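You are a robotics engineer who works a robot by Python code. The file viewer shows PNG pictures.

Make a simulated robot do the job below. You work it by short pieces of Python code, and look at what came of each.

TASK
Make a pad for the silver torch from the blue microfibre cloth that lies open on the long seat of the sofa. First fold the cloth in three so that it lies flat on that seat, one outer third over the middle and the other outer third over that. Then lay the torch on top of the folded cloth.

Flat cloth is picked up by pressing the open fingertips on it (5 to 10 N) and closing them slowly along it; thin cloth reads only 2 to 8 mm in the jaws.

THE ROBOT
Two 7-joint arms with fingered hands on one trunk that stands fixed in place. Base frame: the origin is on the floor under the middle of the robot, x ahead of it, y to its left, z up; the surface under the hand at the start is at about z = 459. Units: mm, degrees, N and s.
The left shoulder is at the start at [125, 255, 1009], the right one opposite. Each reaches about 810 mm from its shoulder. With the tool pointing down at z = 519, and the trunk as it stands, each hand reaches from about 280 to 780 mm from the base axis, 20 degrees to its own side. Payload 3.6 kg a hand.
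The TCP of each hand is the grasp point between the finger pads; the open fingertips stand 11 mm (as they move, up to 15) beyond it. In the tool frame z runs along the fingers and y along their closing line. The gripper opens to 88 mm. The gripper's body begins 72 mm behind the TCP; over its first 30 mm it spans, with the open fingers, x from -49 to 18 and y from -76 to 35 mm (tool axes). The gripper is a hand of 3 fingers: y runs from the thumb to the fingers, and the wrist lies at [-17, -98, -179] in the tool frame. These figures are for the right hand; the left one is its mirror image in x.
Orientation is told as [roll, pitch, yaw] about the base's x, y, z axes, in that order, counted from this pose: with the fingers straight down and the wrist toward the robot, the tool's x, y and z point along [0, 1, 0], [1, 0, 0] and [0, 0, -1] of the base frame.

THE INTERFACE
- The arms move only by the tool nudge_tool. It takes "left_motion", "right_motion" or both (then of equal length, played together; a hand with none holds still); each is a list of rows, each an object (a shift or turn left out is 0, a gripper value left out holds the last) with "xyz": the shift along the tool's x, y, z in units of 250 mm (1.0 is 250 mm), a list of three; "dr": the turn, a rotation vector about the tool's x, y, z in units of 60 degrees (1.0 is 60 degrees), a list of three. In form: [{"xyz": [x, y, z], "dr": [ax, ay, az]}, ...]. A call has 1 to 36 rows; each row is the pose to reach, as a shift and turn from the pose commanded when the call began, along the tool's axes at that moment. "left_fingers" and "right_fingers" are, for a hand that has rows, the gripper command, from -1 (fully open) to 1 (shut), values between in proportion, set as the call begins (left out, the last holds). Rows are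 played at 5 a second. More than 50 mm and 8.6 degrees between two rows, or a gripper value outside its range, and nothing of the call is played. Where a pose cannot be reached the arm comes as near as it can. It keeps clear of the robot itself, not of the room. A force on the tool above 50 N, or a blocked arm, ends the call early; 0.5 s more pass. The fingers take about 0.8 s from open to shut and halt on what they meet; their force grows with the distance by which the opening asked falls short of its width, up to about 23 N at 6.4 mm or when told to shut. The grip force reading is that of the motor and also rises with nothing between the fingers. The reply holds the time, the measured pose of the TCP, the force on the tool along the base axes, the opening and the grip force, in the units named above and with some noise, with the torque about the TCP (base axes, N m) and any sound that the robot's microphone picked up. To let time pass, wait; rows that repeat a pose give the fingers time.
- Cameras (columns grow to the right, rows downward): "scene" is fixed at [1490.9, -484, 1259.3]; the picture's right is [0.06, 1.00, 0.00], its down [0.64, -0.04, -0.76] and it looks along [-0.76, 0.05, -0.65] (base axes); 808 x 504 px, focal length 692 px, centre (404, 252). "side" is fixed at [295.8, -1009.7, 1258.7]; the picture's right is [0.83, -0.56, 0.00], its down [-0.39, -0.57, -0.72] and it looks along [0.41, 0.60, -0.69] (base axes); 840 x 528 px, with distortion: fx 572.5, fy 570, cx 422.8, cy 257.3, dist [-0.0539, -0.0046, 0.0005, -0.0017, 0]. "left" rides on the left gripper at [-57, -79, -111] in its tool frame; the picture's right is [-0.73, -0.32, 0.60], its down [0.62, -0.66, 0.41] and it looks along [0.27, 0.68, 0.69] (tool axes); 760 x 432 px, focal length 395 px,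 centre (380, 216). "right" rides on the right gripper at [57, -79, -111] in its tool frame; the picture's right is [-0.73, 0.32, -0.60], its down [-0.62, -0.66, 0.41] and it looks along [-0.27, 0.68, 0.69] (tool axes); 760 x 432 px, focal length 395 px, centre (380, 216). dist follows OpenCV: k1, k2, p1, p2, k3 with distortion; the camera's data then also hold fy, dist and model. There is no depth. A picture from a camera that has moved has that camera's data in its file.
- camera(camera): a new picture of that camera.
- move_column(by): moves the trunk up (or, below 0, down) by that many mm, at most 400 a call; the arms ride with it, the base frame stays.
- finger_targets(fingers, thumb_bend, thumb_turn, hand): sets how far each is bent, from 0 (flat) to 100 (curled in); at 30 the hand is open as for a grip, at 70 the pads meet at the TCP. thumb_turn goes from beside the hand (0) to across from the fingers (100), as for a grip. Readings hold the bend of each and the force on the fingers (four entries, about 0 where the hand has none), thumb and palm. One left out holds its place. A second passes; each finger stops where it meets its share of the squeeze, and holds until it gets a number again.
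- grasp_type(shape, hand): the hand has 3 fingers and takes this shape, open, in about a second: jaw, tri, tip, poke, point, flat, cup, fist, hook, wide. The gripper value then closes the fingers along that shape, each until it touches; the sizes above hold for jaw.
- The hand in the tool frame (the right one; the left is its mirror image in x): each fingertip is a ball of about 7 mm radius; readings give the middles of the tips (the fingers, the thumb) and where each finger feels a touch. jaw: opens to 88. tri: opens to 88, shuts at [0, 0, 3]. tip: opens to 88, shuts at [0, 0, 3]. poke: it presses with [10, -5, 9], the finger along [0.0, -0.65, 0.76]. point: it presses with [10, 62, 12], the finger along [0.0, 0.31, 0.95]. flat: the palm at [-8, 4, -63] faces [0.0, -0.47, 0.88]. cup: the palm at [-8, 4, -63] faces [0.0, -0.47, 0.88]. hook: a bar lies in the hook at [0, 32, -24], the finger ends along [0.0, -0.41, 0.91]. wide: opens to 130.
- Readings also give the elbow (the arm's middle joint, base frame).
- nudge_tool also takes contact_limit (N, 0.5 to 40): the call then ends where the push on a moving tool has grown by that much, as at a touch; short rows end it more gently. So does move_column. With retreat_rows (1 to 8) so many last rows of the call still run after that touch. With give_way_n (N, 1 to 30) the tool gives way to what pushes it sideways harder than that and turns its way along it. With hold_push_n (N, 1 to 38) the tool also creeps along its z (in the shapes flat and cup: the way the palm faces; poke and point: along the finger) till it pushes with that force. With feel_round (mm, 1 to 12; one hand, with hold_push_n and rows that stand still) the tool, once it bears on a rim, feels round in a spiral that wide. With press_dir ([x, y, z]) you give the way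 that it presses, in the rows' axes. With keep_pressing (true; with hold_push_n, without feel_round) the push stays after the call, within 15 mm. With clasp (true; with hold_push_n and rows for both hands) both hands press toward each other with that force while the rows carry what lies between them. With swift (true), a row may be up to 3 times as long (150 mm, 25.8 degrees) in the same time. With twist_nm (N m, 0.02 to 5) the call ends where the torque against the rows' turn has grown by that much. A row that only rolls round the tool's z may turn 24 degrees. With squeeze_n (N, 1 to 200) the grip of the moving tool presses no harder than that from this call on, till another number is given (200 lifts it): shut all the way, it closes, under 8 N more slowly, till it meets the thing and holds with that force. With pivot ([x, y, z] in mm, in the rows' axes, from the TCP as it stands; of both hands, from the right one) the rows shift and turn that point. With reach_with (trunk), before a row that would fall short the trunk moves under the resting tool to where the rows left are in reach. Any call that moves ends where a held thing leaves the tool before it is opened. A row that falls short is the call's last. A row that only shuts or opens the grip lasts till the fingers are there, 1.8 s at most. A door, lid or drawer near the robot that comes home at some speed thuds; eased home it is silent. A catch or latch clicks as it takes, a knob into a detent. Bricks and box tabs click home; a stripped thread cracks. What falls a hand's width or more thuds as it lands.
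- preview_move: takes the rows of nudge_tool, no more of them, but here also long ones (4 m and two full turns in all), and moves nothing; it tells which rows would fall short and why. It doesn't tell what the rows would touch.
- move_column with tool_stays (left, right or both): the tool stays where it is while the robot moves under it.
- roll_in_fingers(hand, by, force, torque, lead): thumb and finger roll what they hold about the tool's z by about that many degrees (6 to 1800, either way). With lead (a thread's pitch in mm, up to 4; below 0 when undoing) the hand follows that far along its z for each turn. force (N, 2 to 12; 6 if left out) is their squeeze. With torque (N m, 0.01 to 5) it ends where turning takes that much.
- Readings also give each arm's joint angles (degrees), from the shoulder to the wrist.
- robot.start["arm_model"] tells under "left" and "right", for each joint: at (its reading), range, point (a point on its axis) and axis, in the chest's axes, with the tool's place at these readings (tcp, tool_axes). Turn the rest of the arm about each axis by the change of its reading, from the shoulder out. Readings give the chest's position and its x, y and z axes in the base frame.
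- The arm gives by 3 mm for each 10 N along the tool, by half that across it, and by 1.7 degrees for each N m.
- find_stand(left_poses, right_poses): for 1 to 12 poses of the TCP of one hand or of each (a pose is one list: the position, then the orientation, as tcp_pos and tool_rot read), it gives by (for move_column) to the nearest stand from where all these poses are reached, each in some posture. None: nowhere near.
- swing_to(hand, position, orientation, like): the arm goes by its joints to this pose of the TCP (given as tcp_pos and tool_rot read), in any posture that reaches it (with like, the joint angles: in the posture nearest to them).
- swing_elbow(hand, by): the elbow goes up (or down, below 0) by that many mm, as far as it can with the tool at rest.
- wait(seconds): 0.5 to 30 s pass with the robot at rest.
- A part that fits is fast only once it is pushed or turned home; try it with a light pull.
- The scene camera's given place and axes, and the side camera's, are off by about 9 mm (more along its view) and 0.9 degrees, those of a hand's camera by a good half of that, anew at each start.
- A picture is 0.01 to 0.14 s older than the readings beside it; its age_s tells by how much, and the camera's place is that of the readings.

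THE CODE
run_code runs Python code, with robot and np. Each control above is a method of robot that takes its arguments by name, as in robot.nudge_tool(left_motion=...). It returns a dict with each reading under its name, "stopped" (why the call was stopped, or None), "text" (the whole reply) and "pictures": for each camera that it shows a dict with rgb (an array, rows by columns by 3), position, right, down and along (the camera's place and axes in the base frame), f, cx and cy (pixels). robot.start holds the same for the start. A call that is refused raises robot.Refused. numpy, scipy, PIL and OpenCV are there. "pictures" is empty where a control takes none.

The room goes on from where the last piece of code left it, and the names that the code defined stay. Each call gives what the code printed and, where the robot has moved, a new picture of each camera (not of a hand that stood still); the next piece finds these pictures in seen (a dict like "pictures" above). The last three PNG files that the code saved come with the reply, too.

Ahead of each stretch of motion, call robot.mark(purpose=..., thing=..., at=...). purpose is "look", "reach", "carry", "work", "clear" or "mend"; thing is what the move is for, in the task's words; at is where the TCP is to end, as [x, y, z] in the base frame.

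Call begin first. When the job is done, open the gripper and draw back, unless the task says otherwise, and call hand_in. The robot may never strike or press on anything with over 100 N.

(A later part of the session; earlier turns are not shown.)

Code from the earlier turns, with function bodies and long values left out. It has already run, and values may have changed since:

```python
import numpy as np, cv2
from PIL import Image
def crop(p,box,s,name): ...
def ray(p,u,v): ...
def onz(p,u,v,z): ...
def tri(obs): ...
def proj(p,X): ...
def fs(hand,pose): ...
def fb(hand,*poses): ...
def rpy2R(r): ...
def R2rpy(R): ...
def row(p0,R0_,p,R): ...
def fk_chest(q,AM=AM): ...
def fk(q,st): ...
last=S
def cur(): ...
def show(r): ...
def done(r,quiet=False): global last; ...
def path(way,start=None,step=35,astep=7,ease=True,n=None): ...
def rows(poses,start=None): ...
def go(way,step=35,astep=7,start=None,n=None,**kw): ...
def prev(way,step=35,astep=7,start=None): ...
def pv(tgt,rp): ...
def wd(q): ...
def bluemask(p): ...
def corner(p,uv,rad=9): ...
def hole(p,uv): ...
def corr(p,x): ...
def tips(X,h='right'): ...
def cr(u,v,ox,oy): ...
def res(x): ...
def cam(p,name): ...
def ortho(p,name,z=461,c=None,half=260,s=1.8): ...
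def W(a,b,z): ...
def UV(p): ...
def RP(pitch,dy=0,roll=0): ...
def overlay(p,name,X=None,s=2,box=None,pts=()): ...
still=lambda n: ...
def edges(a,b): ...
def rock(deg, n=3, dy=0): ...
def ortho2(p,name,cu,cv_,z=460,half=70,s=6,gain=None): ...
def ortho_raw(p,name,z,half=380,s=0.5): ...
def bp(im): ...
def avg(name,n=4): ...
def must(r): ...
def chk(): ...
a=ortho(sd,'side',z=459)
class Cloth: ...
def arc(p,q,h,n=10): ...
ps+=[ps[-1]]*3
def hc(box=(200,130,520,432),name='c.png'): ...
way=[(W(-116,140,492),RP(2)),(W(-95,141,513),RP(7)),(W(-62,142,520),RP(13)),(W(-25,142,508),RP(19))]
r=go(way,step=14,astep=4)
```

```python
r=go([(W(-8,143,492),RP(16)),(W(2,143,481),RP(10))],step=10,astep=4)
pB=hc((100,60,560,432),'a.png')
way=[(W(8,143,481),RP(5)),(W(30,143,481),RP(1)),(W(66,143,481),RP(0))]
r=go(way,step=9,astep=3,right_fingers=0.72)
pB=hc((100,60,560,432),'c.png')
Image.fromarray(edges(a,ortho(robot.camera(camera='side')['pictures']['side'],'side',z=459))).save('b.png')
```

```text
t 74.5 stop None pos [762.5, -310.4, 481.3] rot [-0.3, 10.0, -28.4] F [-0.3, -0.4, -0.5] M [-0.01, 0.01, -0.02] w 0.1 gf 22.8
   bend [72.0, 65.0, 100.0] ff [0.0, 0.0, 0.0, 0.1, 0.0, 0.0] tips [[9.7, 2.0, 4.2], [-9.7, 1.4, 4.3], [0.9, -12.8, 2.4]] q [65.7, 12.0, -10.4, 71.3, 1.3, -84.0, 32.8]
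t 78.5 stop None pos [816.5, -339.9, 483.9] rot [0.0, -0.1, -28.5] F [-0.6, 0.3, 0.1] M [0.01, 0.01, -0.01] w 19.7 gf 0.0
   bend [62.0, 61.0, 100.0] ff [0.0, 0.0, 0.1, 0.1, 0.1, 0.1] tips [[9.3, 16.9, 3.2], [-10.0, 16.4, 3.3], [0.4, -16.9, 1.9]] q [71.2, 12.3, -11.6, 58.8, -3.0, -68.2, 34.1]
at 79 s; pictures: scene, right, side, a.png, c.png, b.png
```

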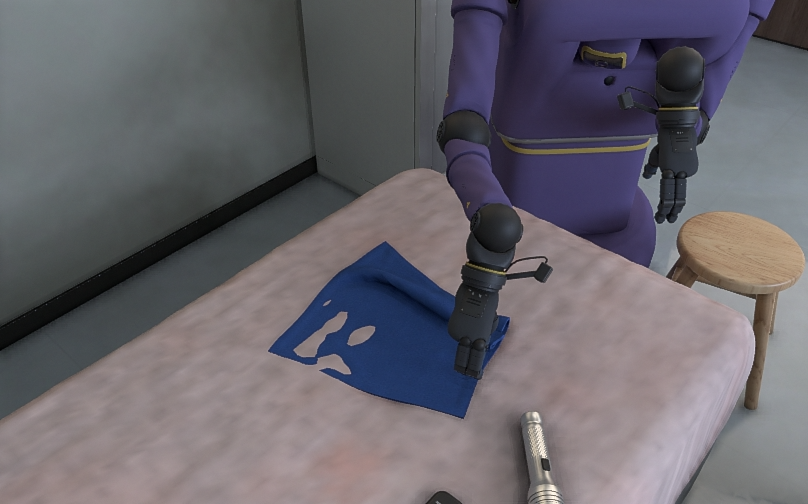

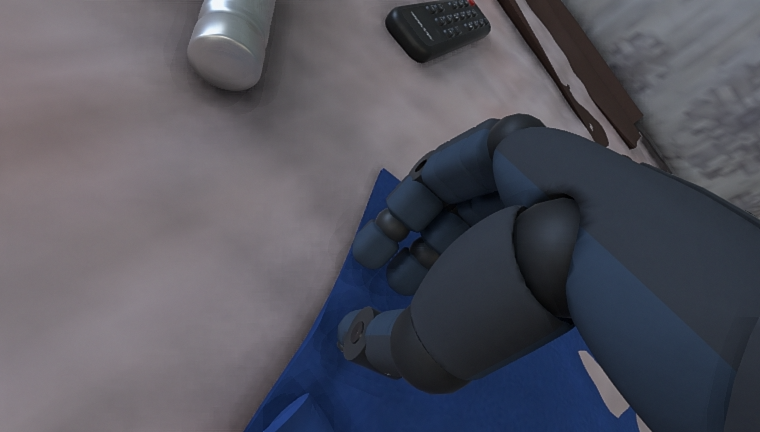

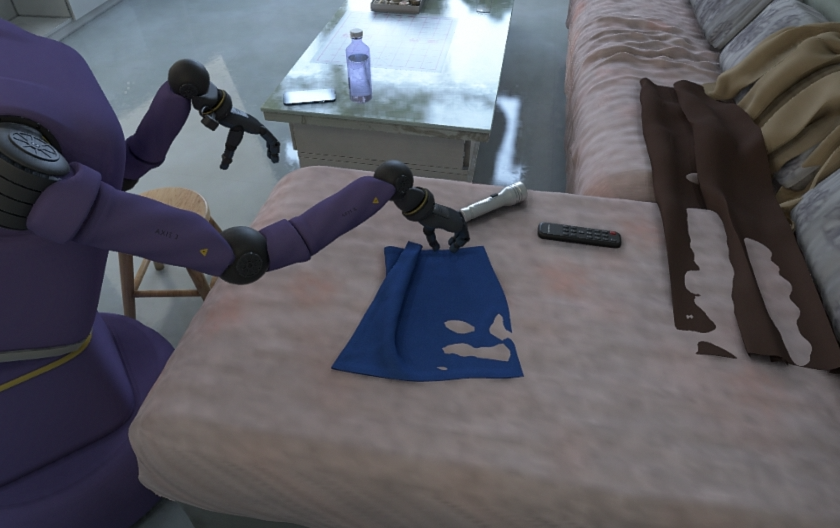

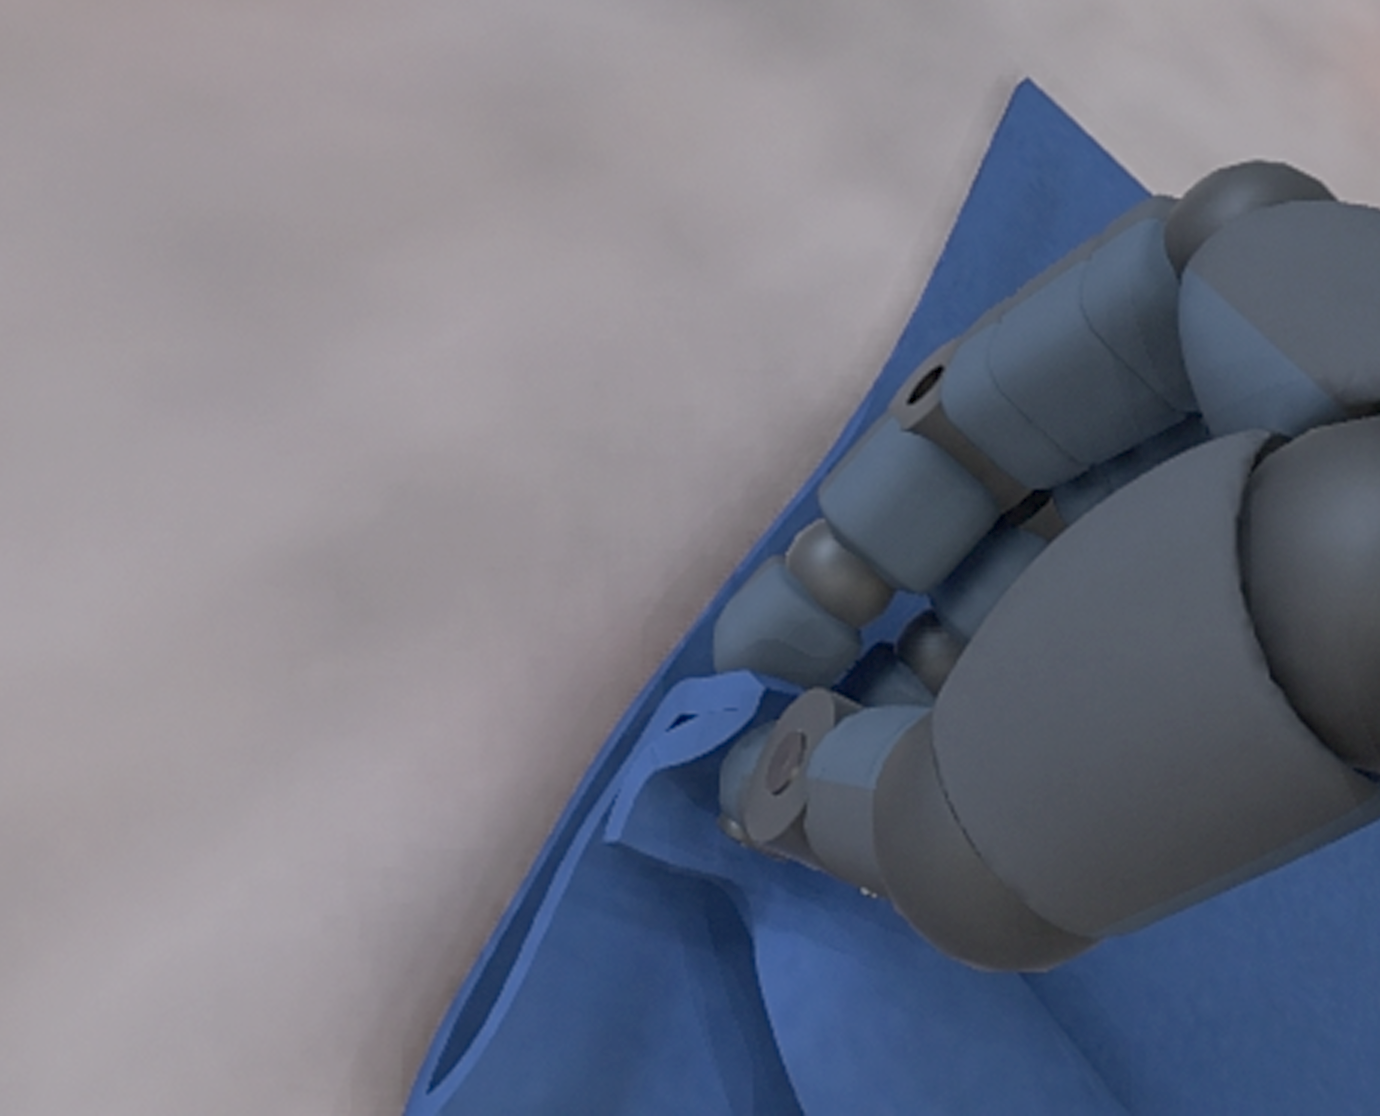

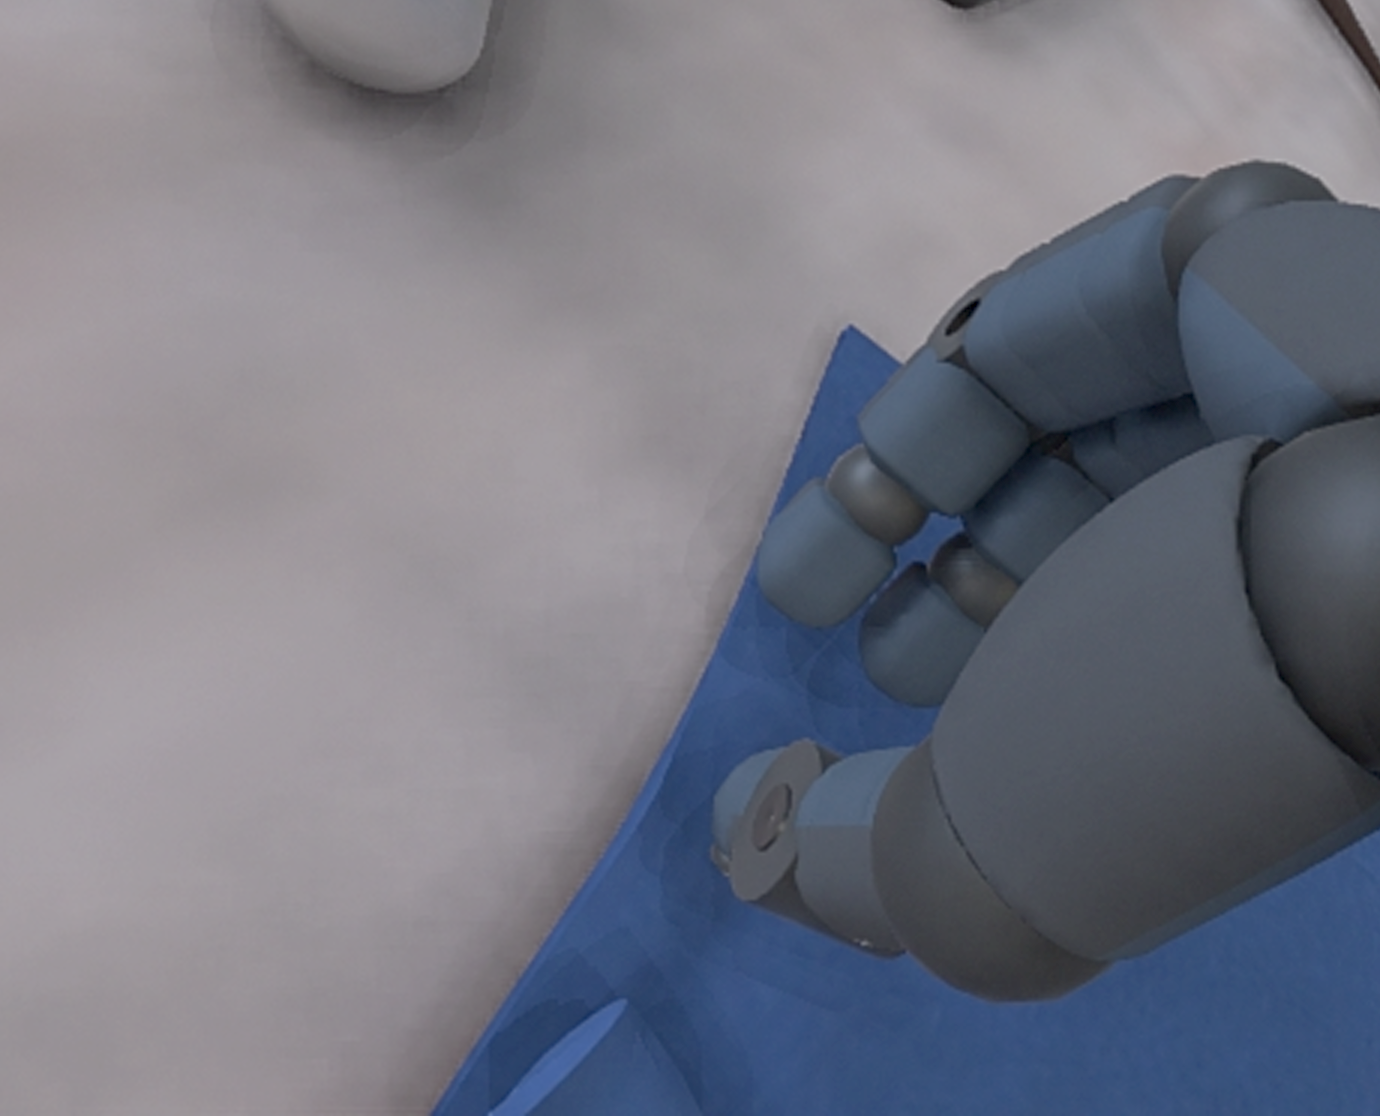

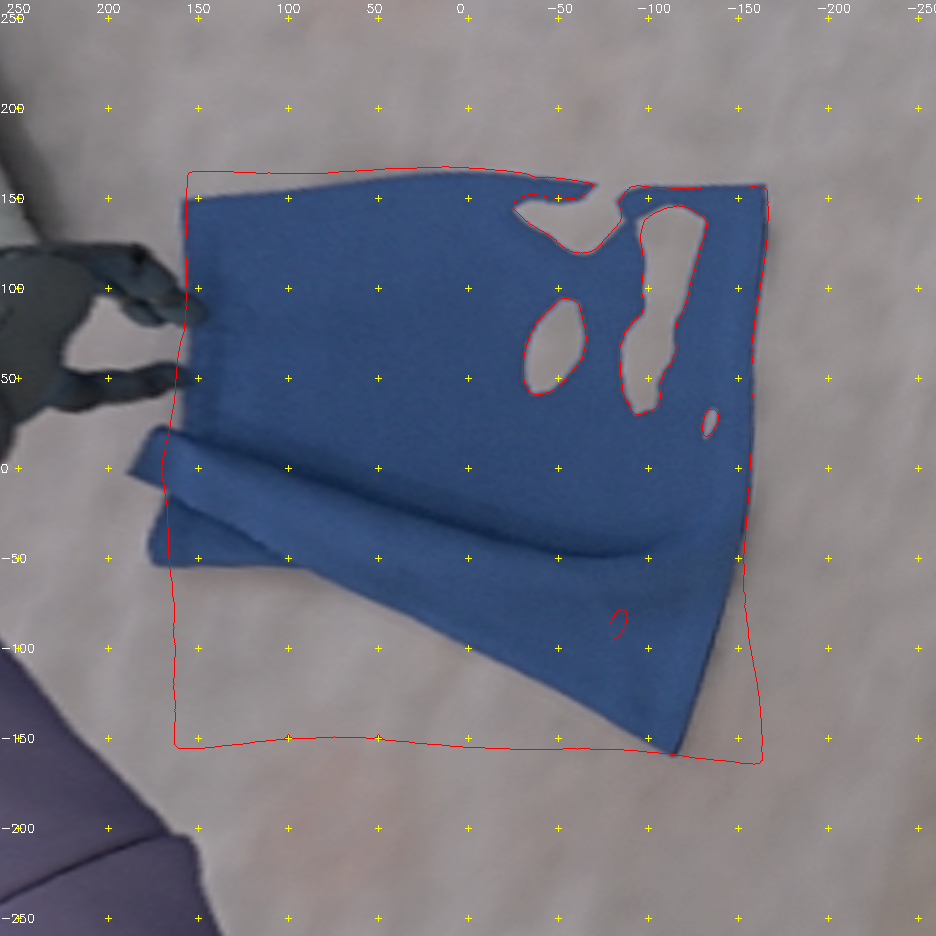

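```python
def tri_now(sc_uv,sd_uv,P=None):
    P=P or seen
    X,e=tri([(cam(P['scene'],'scene'),*sc_uv),(cam(P['side'],'side'),*sd_uv)]);return UV(X),e
cA=corner(seen['scene'],np.array([387,241.]));cB=corner(seen['side'],np.array([331,369.]))
print(tri_now(cA,cB))
Ac=tri_now(cA,cB)[0]
dg=np.array([0.92,0.39]);pin=Ac[:2]+31*dg;print(pin)
robot.mark(purpose='reach',thing='near right corner of the cloth',at=list(W(*pin,473)))
way=[(W(60,125,518),RP(0,3)),(W(-20,40,538),RP(0,12)),(W(-112,-85,515),RP(0.3,22)),(W(*pin,490),RP(0.3,23))]
prev(way+[(W(*pin,468),RP(0.3,23))])
r=go(way,step=36,right_fingers=0.58)
print(UV(tips(last)),last['right_elbow'])
chk()
pB=robot.camera(camera='right')['pictures']['right']
Image.fromarray(ortho2(pB,'right',-120,-100,z=462,half=80,s=5)).save('c.png')
```

```text
(array([-159.2, -114.2,  459.3]), [0.3, 0.3])
[-130.7 -102.1]
every row is in reach
right fingertips at the last pose, as now bent (base frame): [[546.0, -454.0, 463.0], [544.0, -473.0, 463.0], [511.0, -460.0, 464.0]]
t 82.1 stop None pos [528.2, -462.6, 488.5] rot [0.1, 0.4, -5.8] F [0.9, 0.5, -0.1] M [0.0, -0.02, -0.01] w 28.2 gf 0.2
   bend [58.0, 57.0, 100.0] ff [0.1, 0.0, 0.1, 0.1, 0.0, 0.0] tips [[10.8, 21.0, 3.6], [-10.4, 21.4, 2.9], [-0.4, -22.3, 2.3]] q [10.7, 33.9, 24.0, 117.8, 37.7, -71.7, 3.4]
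[[-114.7  -83.9  484.8]
 [-106.2 -103.3  485.4]
 [-150.3 -110.9  486.4]] [151.2, -439.5, 599.6]
at 82 s; pictures: scene, right, side, a.png, b.png, c.png
```

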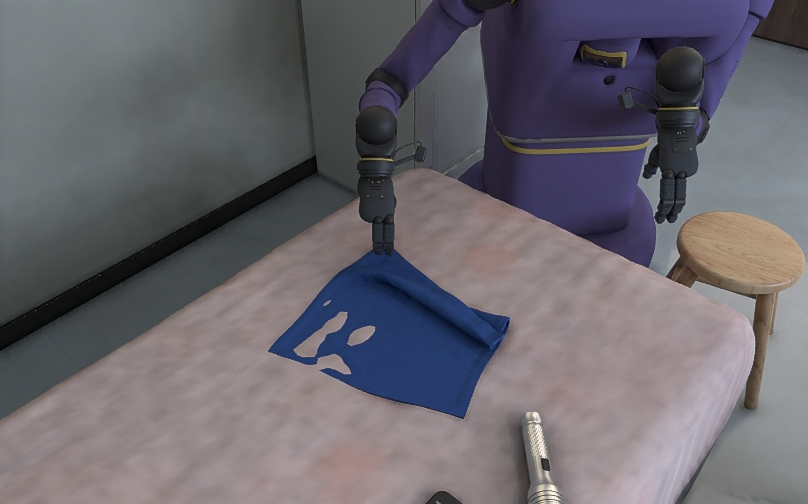

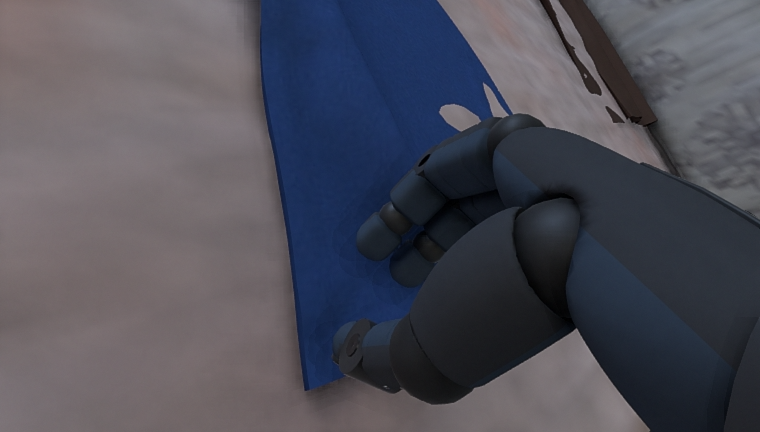

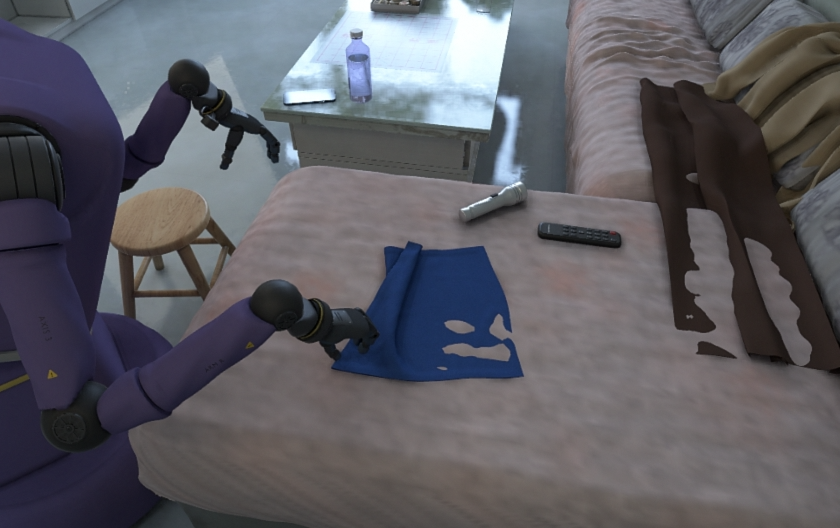

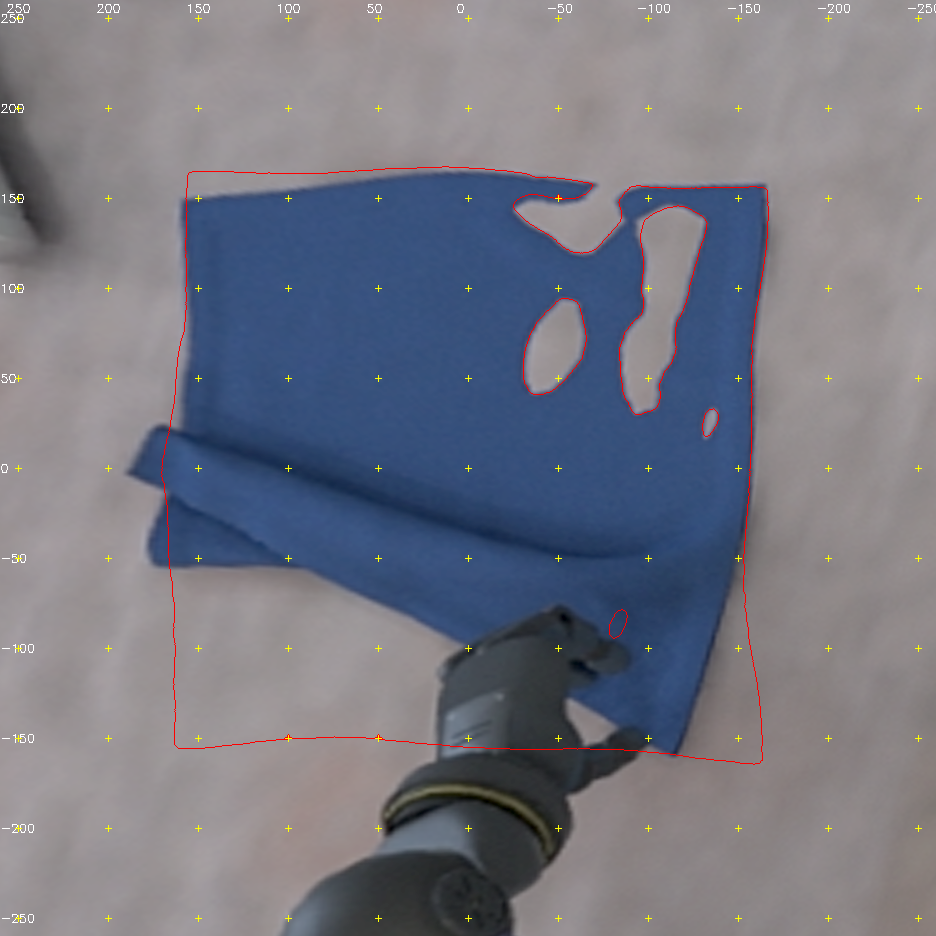

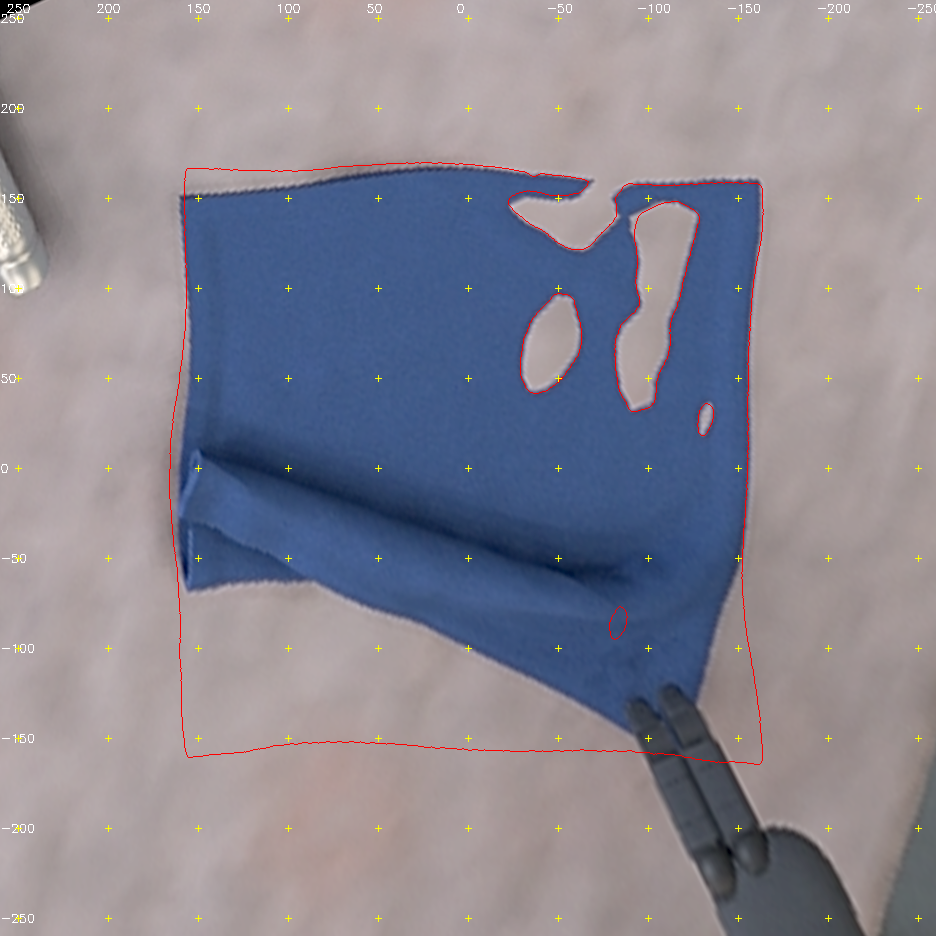

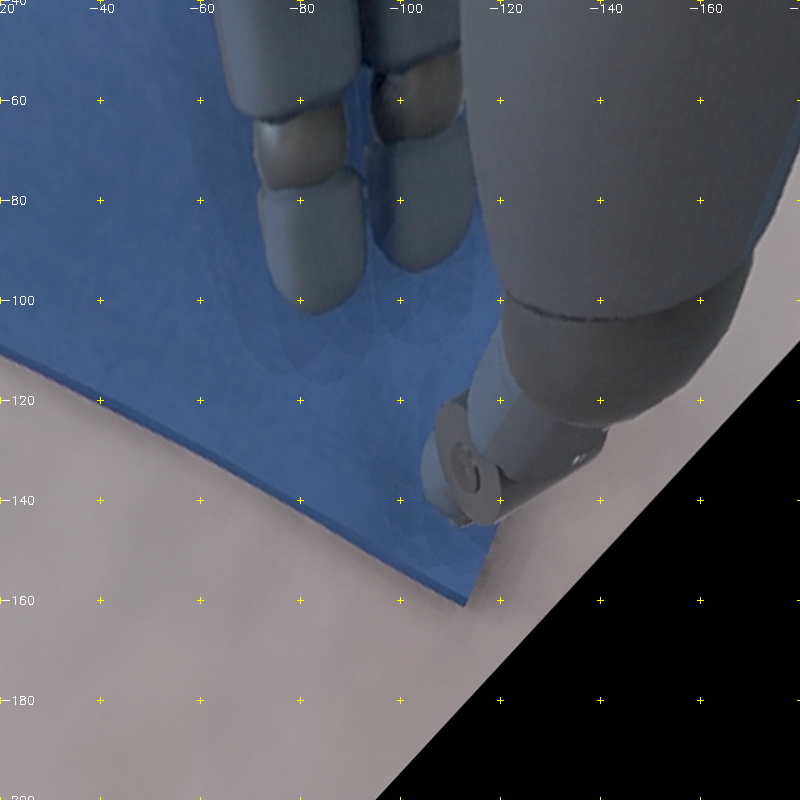

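```python
robot.mark(purpose='work',thing='pinch the near right corner of the cloth',at=list(W(-127,-100.5,472)))
ps=path([(W(-127,-100.5,477),RP(0.3,23)),(W(-127,-100.5,472.5),RP(0.3,23))],n=4);ps+=[ps[-1]]*3
r=done(robot.nudge_tool(right_motion=rows(ps),hold_push_n=7))
print(UV(tips(last)),r.get('right_touch'))
r=done(robot.nudge_tool(right_motion=still(5),right_fingers=1,hold_push_n=7))
print(UV(tips(last)),r.get('right_touch'))
pB=hc()
```

```text
t 84.0 stop None pos [533.6, -462.2, 472.0] rot [-0.1, 0.3, -5.4] F [-3.0, -1.0, 8.8] M [-0.01, 0.09, -0.02] w 24.9 gf 0.1
   bend [58.0, 60.0, 100.0] ff [0.1, 0.0, 0.0, 0.1, 0.0, 0.0] tips [[10.5, 20.9, 2.5], [-10.0, 19.9, 3.3], [0.5, -21.8, 2.7]] q [11.2, 33.2, 22.2, 114.8, 37.0, -68.7, 1.9]
[[-110.3  -81.2  469.4]
 [-103.1 -100.4  468.6]
 [-145.6 -107.1  469.4]] None
t 85.5 stop None pos [536.5, -462.3, 471.8] rot [0.2, -0.1, -5.1] F [3.2, -0.6, 6.4] M [-0.01, -0.02, 0.01] w 5.9 gf 0.1
   bend [70.0, 61.0, 100.0] ff [0.0, 0.0, 0.0, 0.0, 0.0, 0.0] tips [[9.5, 8.0, 4.0], [-10.7, 6.5, 3.9], [0.6, -21.1, 2.7]] q [11.3, 33.2, 22.2, 114.7, 37.1, -68.3, 1.8]
[[-119.2  -85.8  467.8]
 [-112.5 -104.9  467.9]
 [-142.4 -105.5  469.1]] None
at 86 s; pictures: scene, right, side, c.png
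```

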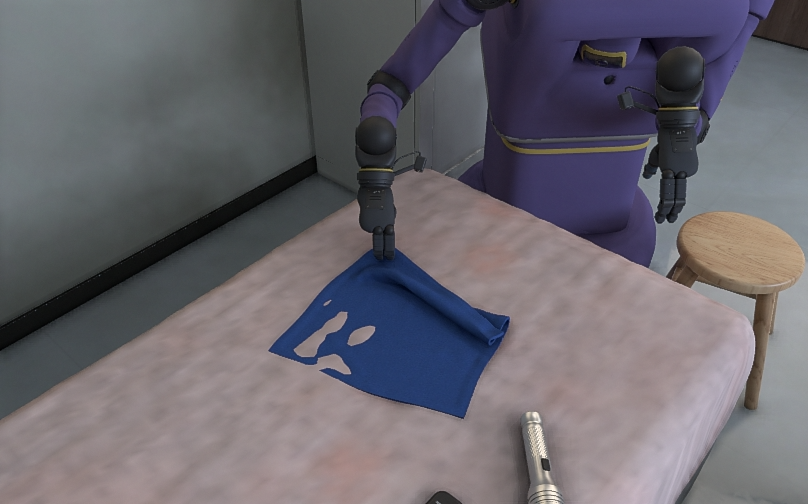

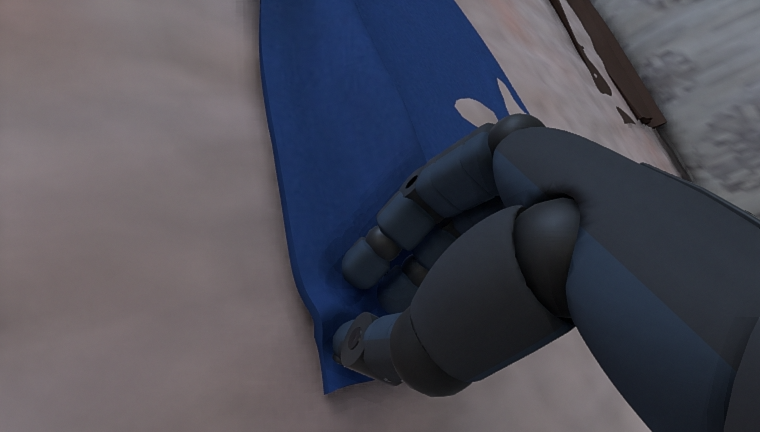

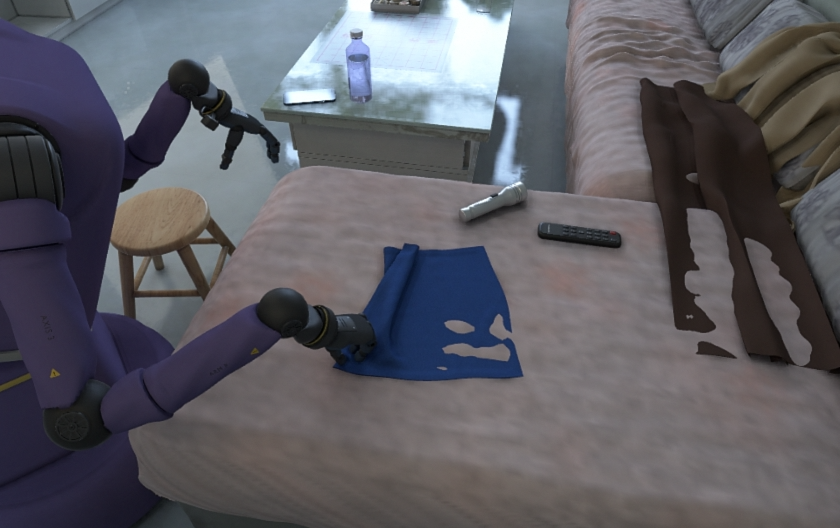

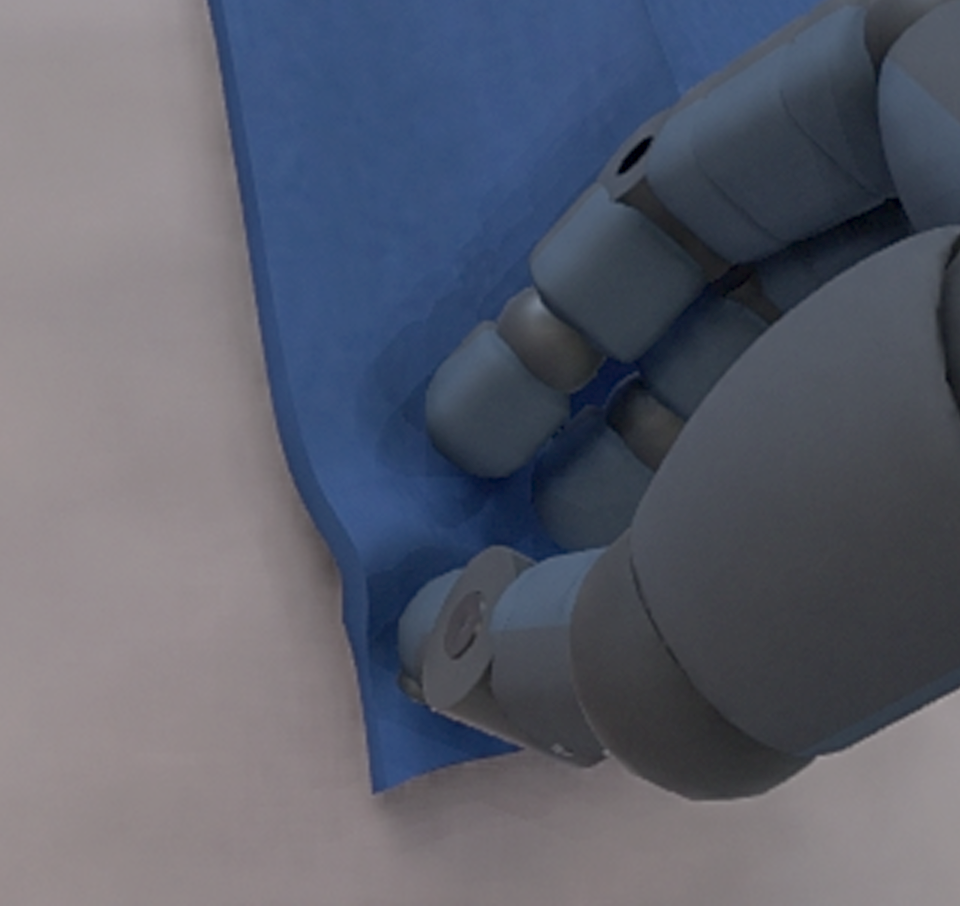

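```python
r=done(robot.nudge_tool(right_motion=still(4),right_fingers=1,hold_push_n=6))
print(UV(tips(last)),r.get('right_touch'))
pB=hc()
```

```text
t 86.8 stop None pos [535.4, -462.2, 470.9] rot [0.1, 0.0, -5.1] F [3.0, -1.6, 5.1] M [-0.02, 0.0, 0.04] w 0.0 gf 23.0
   bend [74.0, 68.0, 100.0] ff [0.0, 0.0, 0.0, 0.0, 0.0, 0.1] tips [[9.8, -2.2, 2.1], [-10.1, -1.9, 1.8], [-0.5, -6.5, -0.5]] q [11.1, 33.1, 22.2, 114.7, 36.9, -68.2, 1.8]
[[-129.7  -90.   468.8]
 [-121.5 -108.2  469.1]
 [-129.5 -101.2  471.4]] None
at 87 s; pictures: scene, right, side, c.png
```

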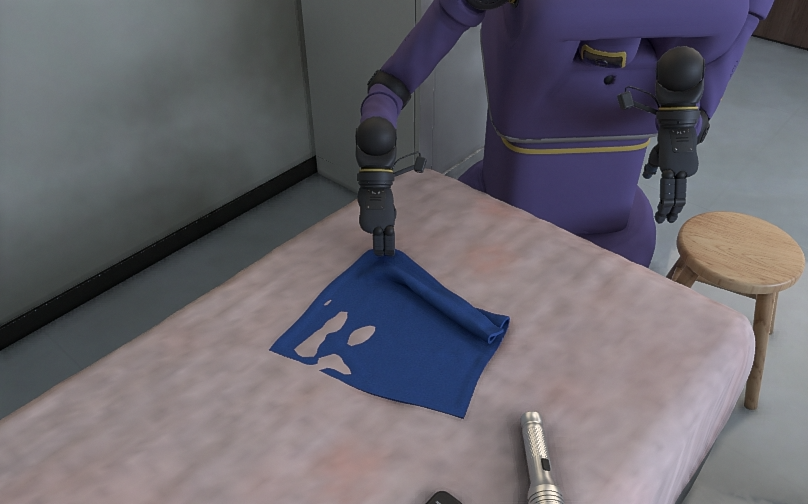

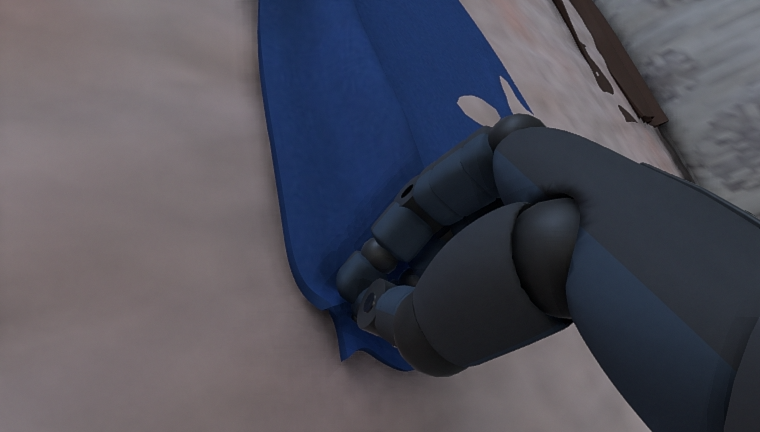

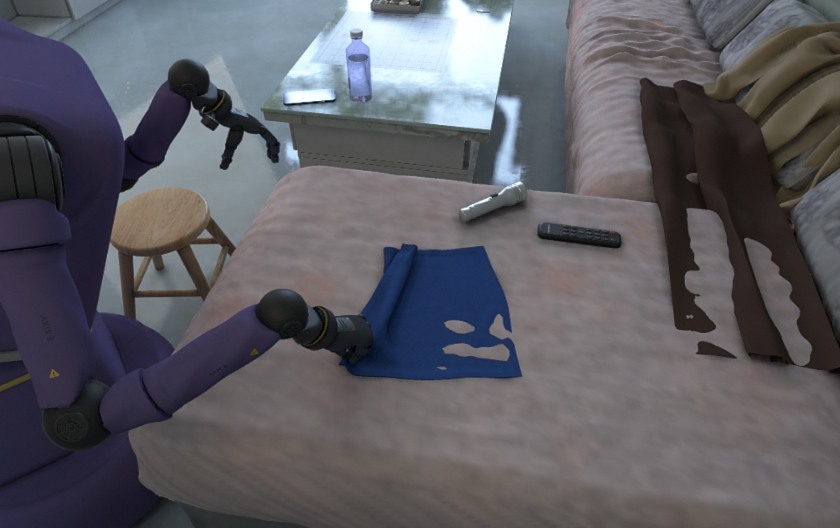

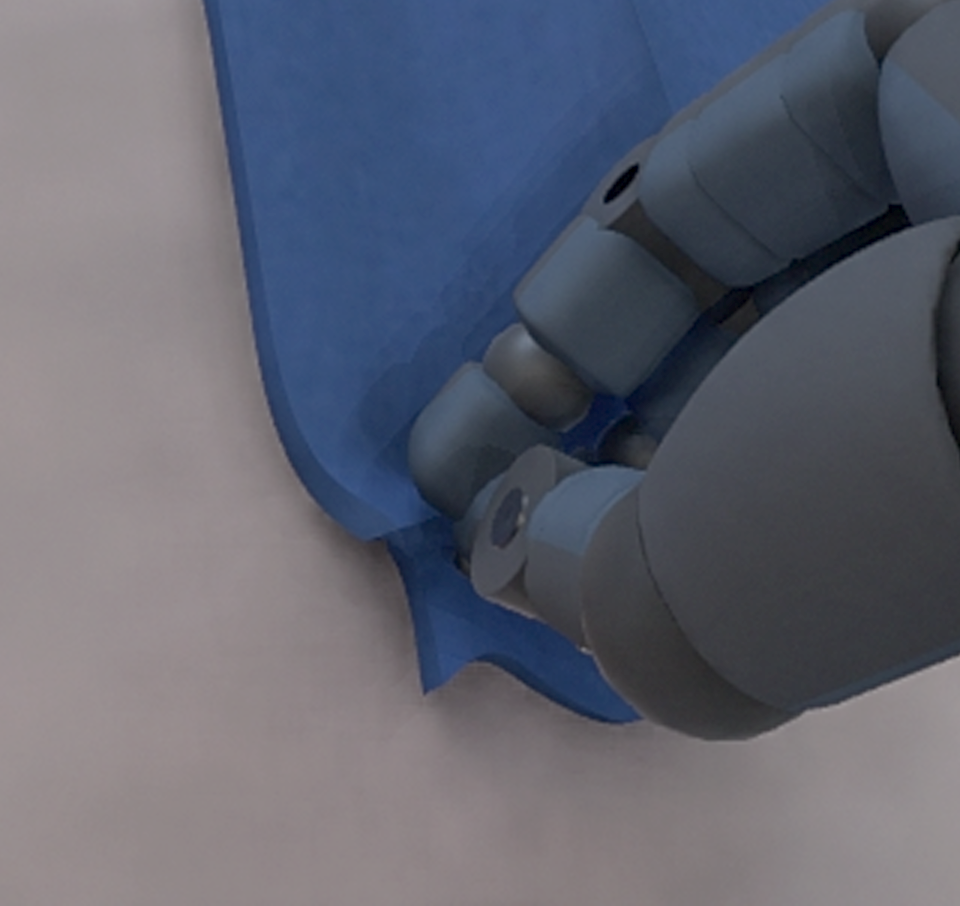

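```python
r=go([(W(-122,-101,492),RP(1,20))],n=4)
pB=hc((150,130,520,432));chk()
```

```text
t 88.3 stop None pos [533.6, -464.7, 485.9] rot [0.2, 1.0, -8.5] F [-0.5, 1.0, 0.5] M [0.0, -0.01, 0.0] w 0.0 gf 22.7
   bend [74.0, 69.0, 100.0] ff [0.0, 0.1, 0.0, 0.0, 0.0, 0.1] tips [[9.9, -0.7, 2.7], [-10.4, -0.5, 1.8], [0.1, -4.1, 0.5]] q [12.0, 33.6, 23.3, 117.2, 35.5, -72.8, 6.0]
at 88 s; pictures: scene, right, side, c.png, a.png, b.png
```

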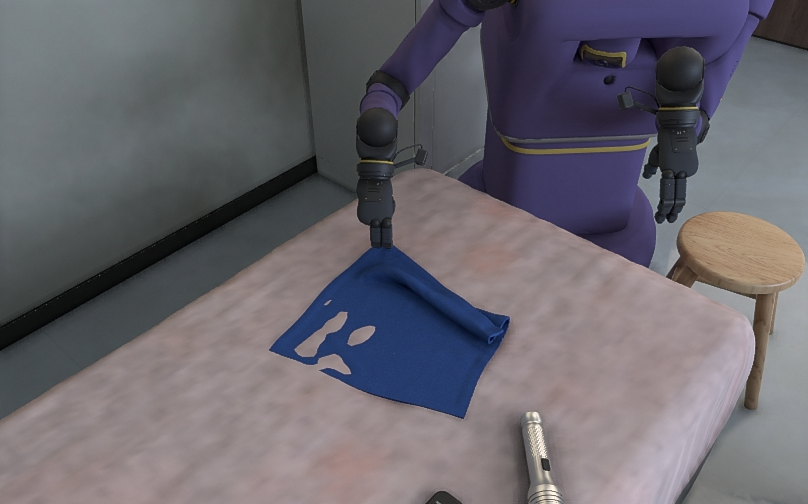

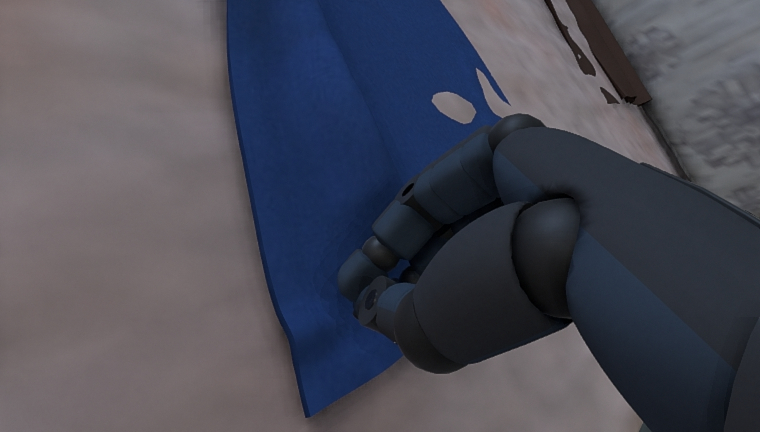

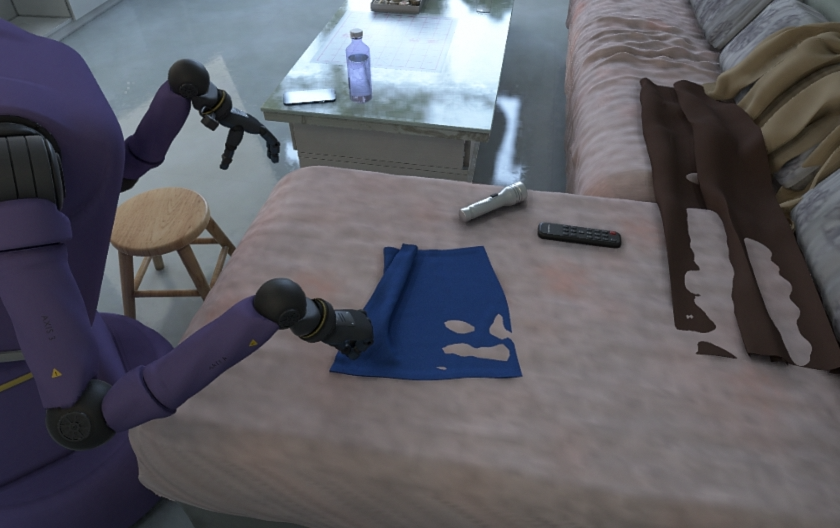

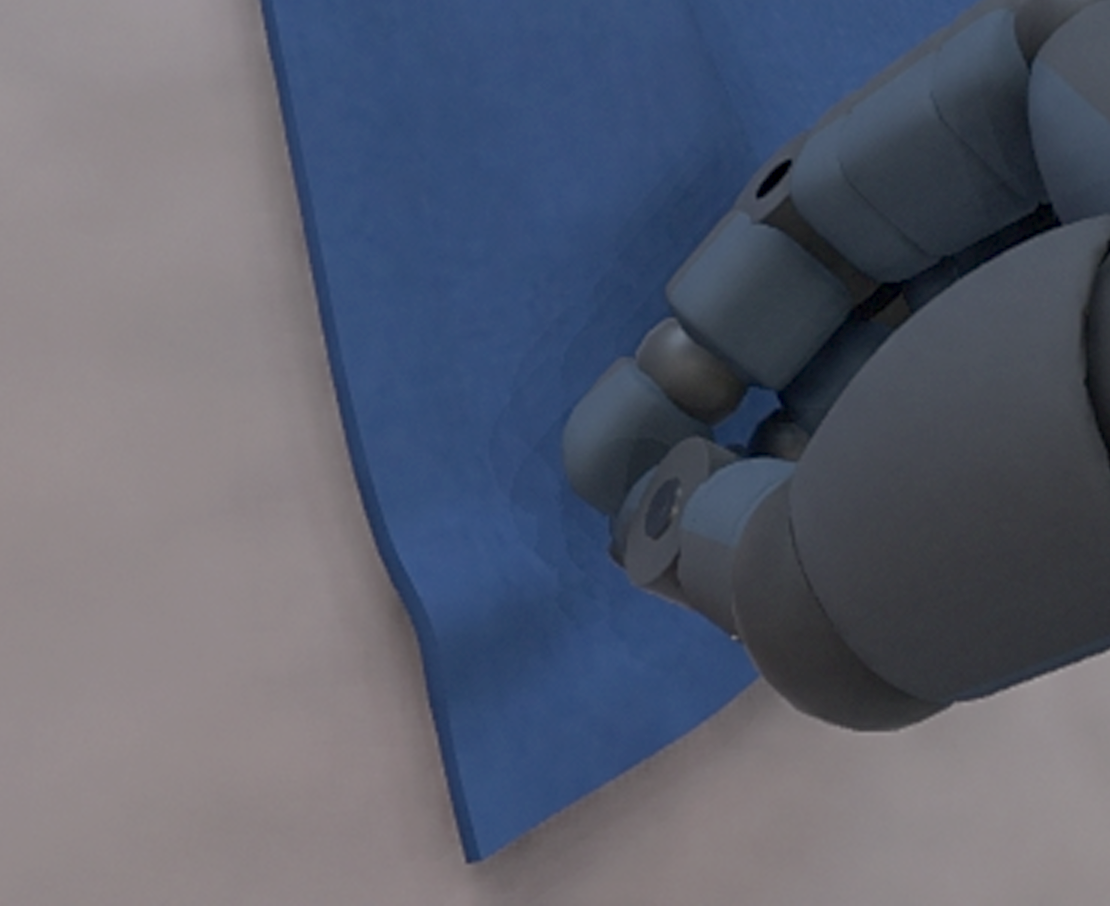

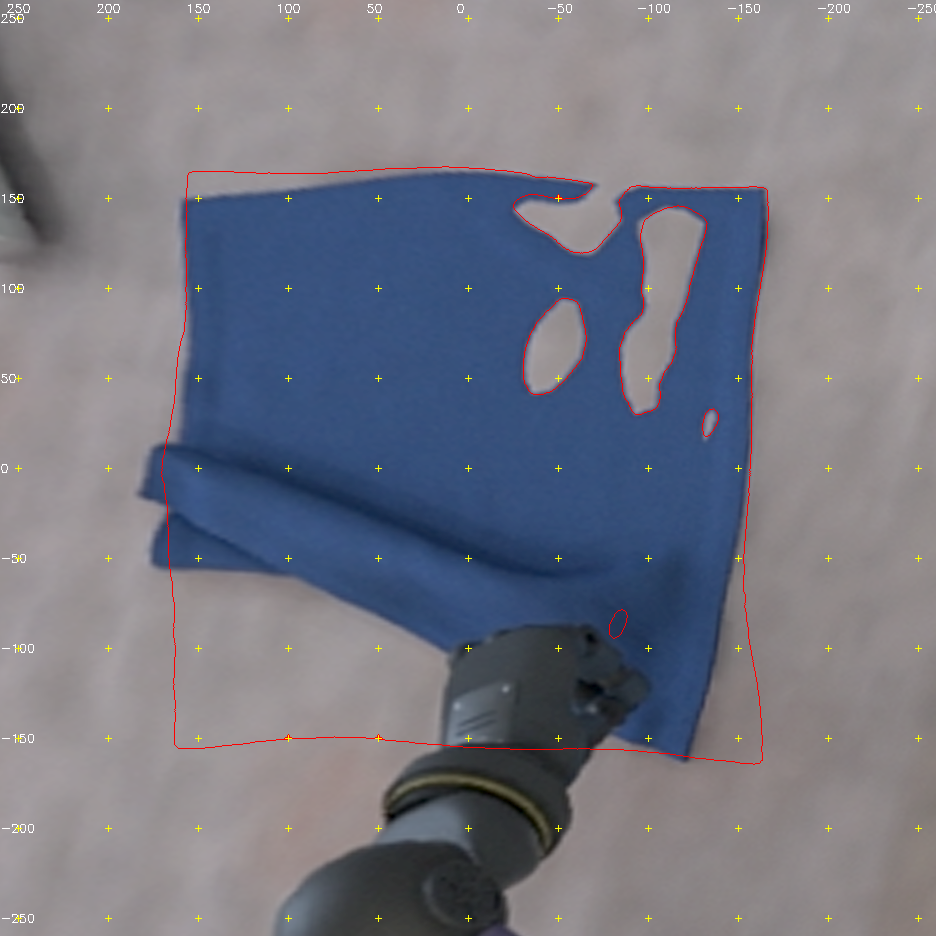

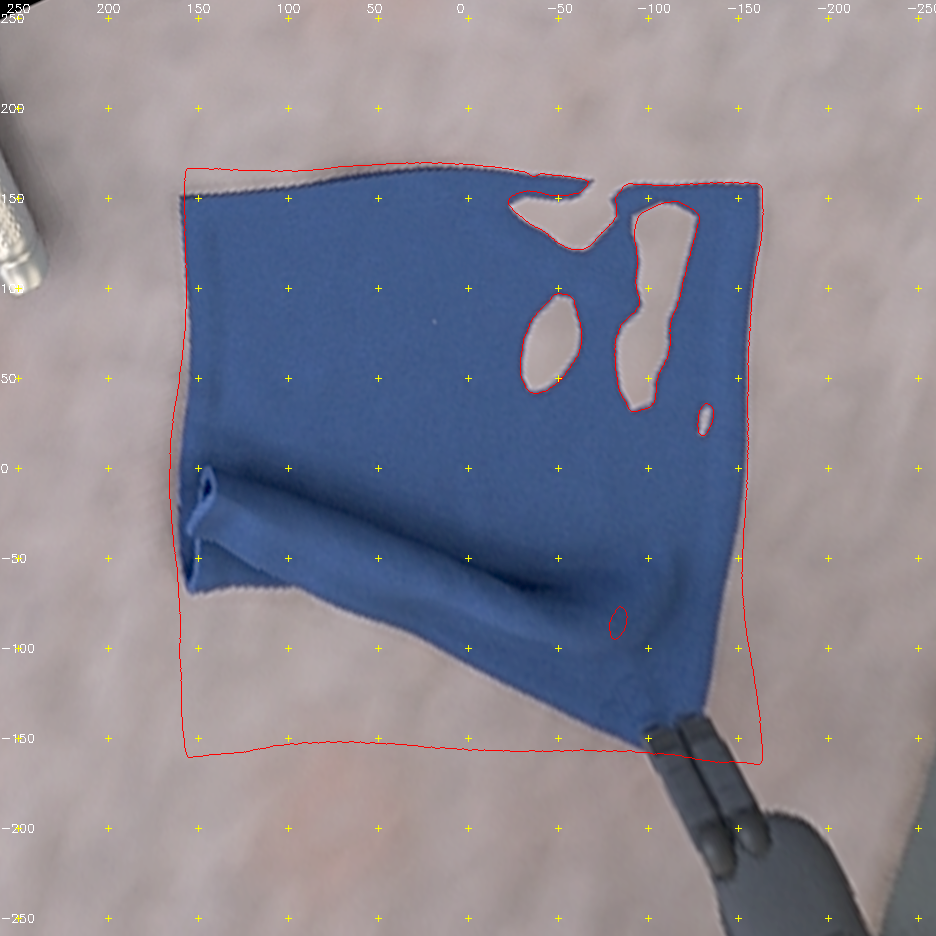

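```python
pB=seen['right'];cc=corner(pB,np.array([307,418.]));Ac=UV(onz(cam(pB,'right'),*cc,459));print(Ac)
ang=26;dg=np.array([np.cos(np.radians(ang)),np.sin(np.radians(ang))]);pin=Ac[:2]+40*dg;print(pin)
robot.mark(purpose='mend',thing='pinch the near right corner of the cloth anew',at=list(W(*pin,472)))
r=go([(W(*pin,483),RP(0,ang))],n=3,right_fingers=0.38)
ps=path([(W(*(pin-2*dg),472.5),RP(0,ang))],n=3);ps+=[ps[-1]]*3
r=done(robot.nudge_tool(right_motion=rows(ps),hold_push_n=7))
print(UV(tips(last)),r.get('right_touch'))
def pinch(fwd=16,push=7,n=6,m=3):
    rr=[{'xyz':[0,fwd*(i+1)/n/250,0],'dr':[0,0,0]} for i in range(n)];rr+=[rr[-1]]*m
    r=done(robot.nudge_tool(right_motion=rr,right_fingers=1,hold_push_n=push));print(UV(tips(last)),r.get('right_touch'));return r
r=pinch()
pB=hc((150,130,520,432))
```

```text
[-163.2 -121.5  459. ]
[-127.2 -104. ]
t 89.4 stop None pos [529.7, -466.9, 484.9] rot [-0.1, 0.3, -2.7] F [-0.3, 0.2, -0.5] M [0.05, -0.02, -0.03] w 37.6 gf 0.1
   bend [52.0, 56.0, 100.0] ff [0.0, 0.0, 0.0, 0.0, 0.1, 0.0] tips [[10.0, 27.2, 4.0], [-10.3, 26.4, 3.5], [0.0, -27.9, 1.6]] q [9.8, 35.2, 24.3, 116.4, 40.8, -69.7, -0.1]
t 91.0 stop None pos [528.0, -466.5, 470.5] rot [-0.3, -0.2, -2.4] F [-0.6, -0.7, 8.0] M [0.02, 0.02, -0.04] w 39.9 gf 0.2
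   bend [52.0, 51.0, 100.0] ff [0.0, 0.1, 0.0, 0.0, 0.1, 0.0] tips [[10.5, 26.8, 4.1], [-10.0, 27.3, 3.0], [0.0, -27.9, 1.6]] q [9.2, 34.3, 23.4, 114.5, 40.3, -66.7, -1.6]
[[-108.8  -84.2  466.4]
 [ -99.3 -102.4  467.6]
 [-153.3 -117.7  468.8]] None
t 93.0 stop None pos [544.6, -467.7, 472.0] rot [-0.3, -0.7, -2.2] F [4.3, -0.5, 6.3] M [0.03, -0.1, 0.0] w 13.2 gf 0.0
   bend [68.0, 57.0, 100.0] ff [0.4, 0.1, 0.0, 0.1, 0.1, 0.1] tips [[9.8, 7.6, 4.7], [-10.1, 8.3, 5.3], [0.0, -27.7, 3.0]] q [12.7, 35.0, 21.3, 112.2, 39.8, -66.8, -1.3]
[[-110.5  -86.4  467.3]
 [-101.1 -104.   466.9]
 [-137.9 -110.9  468.7]] [[12.9, 9.2, 13.2], None, None]
at 93 s; pictures: scene, right, side, c.png
```

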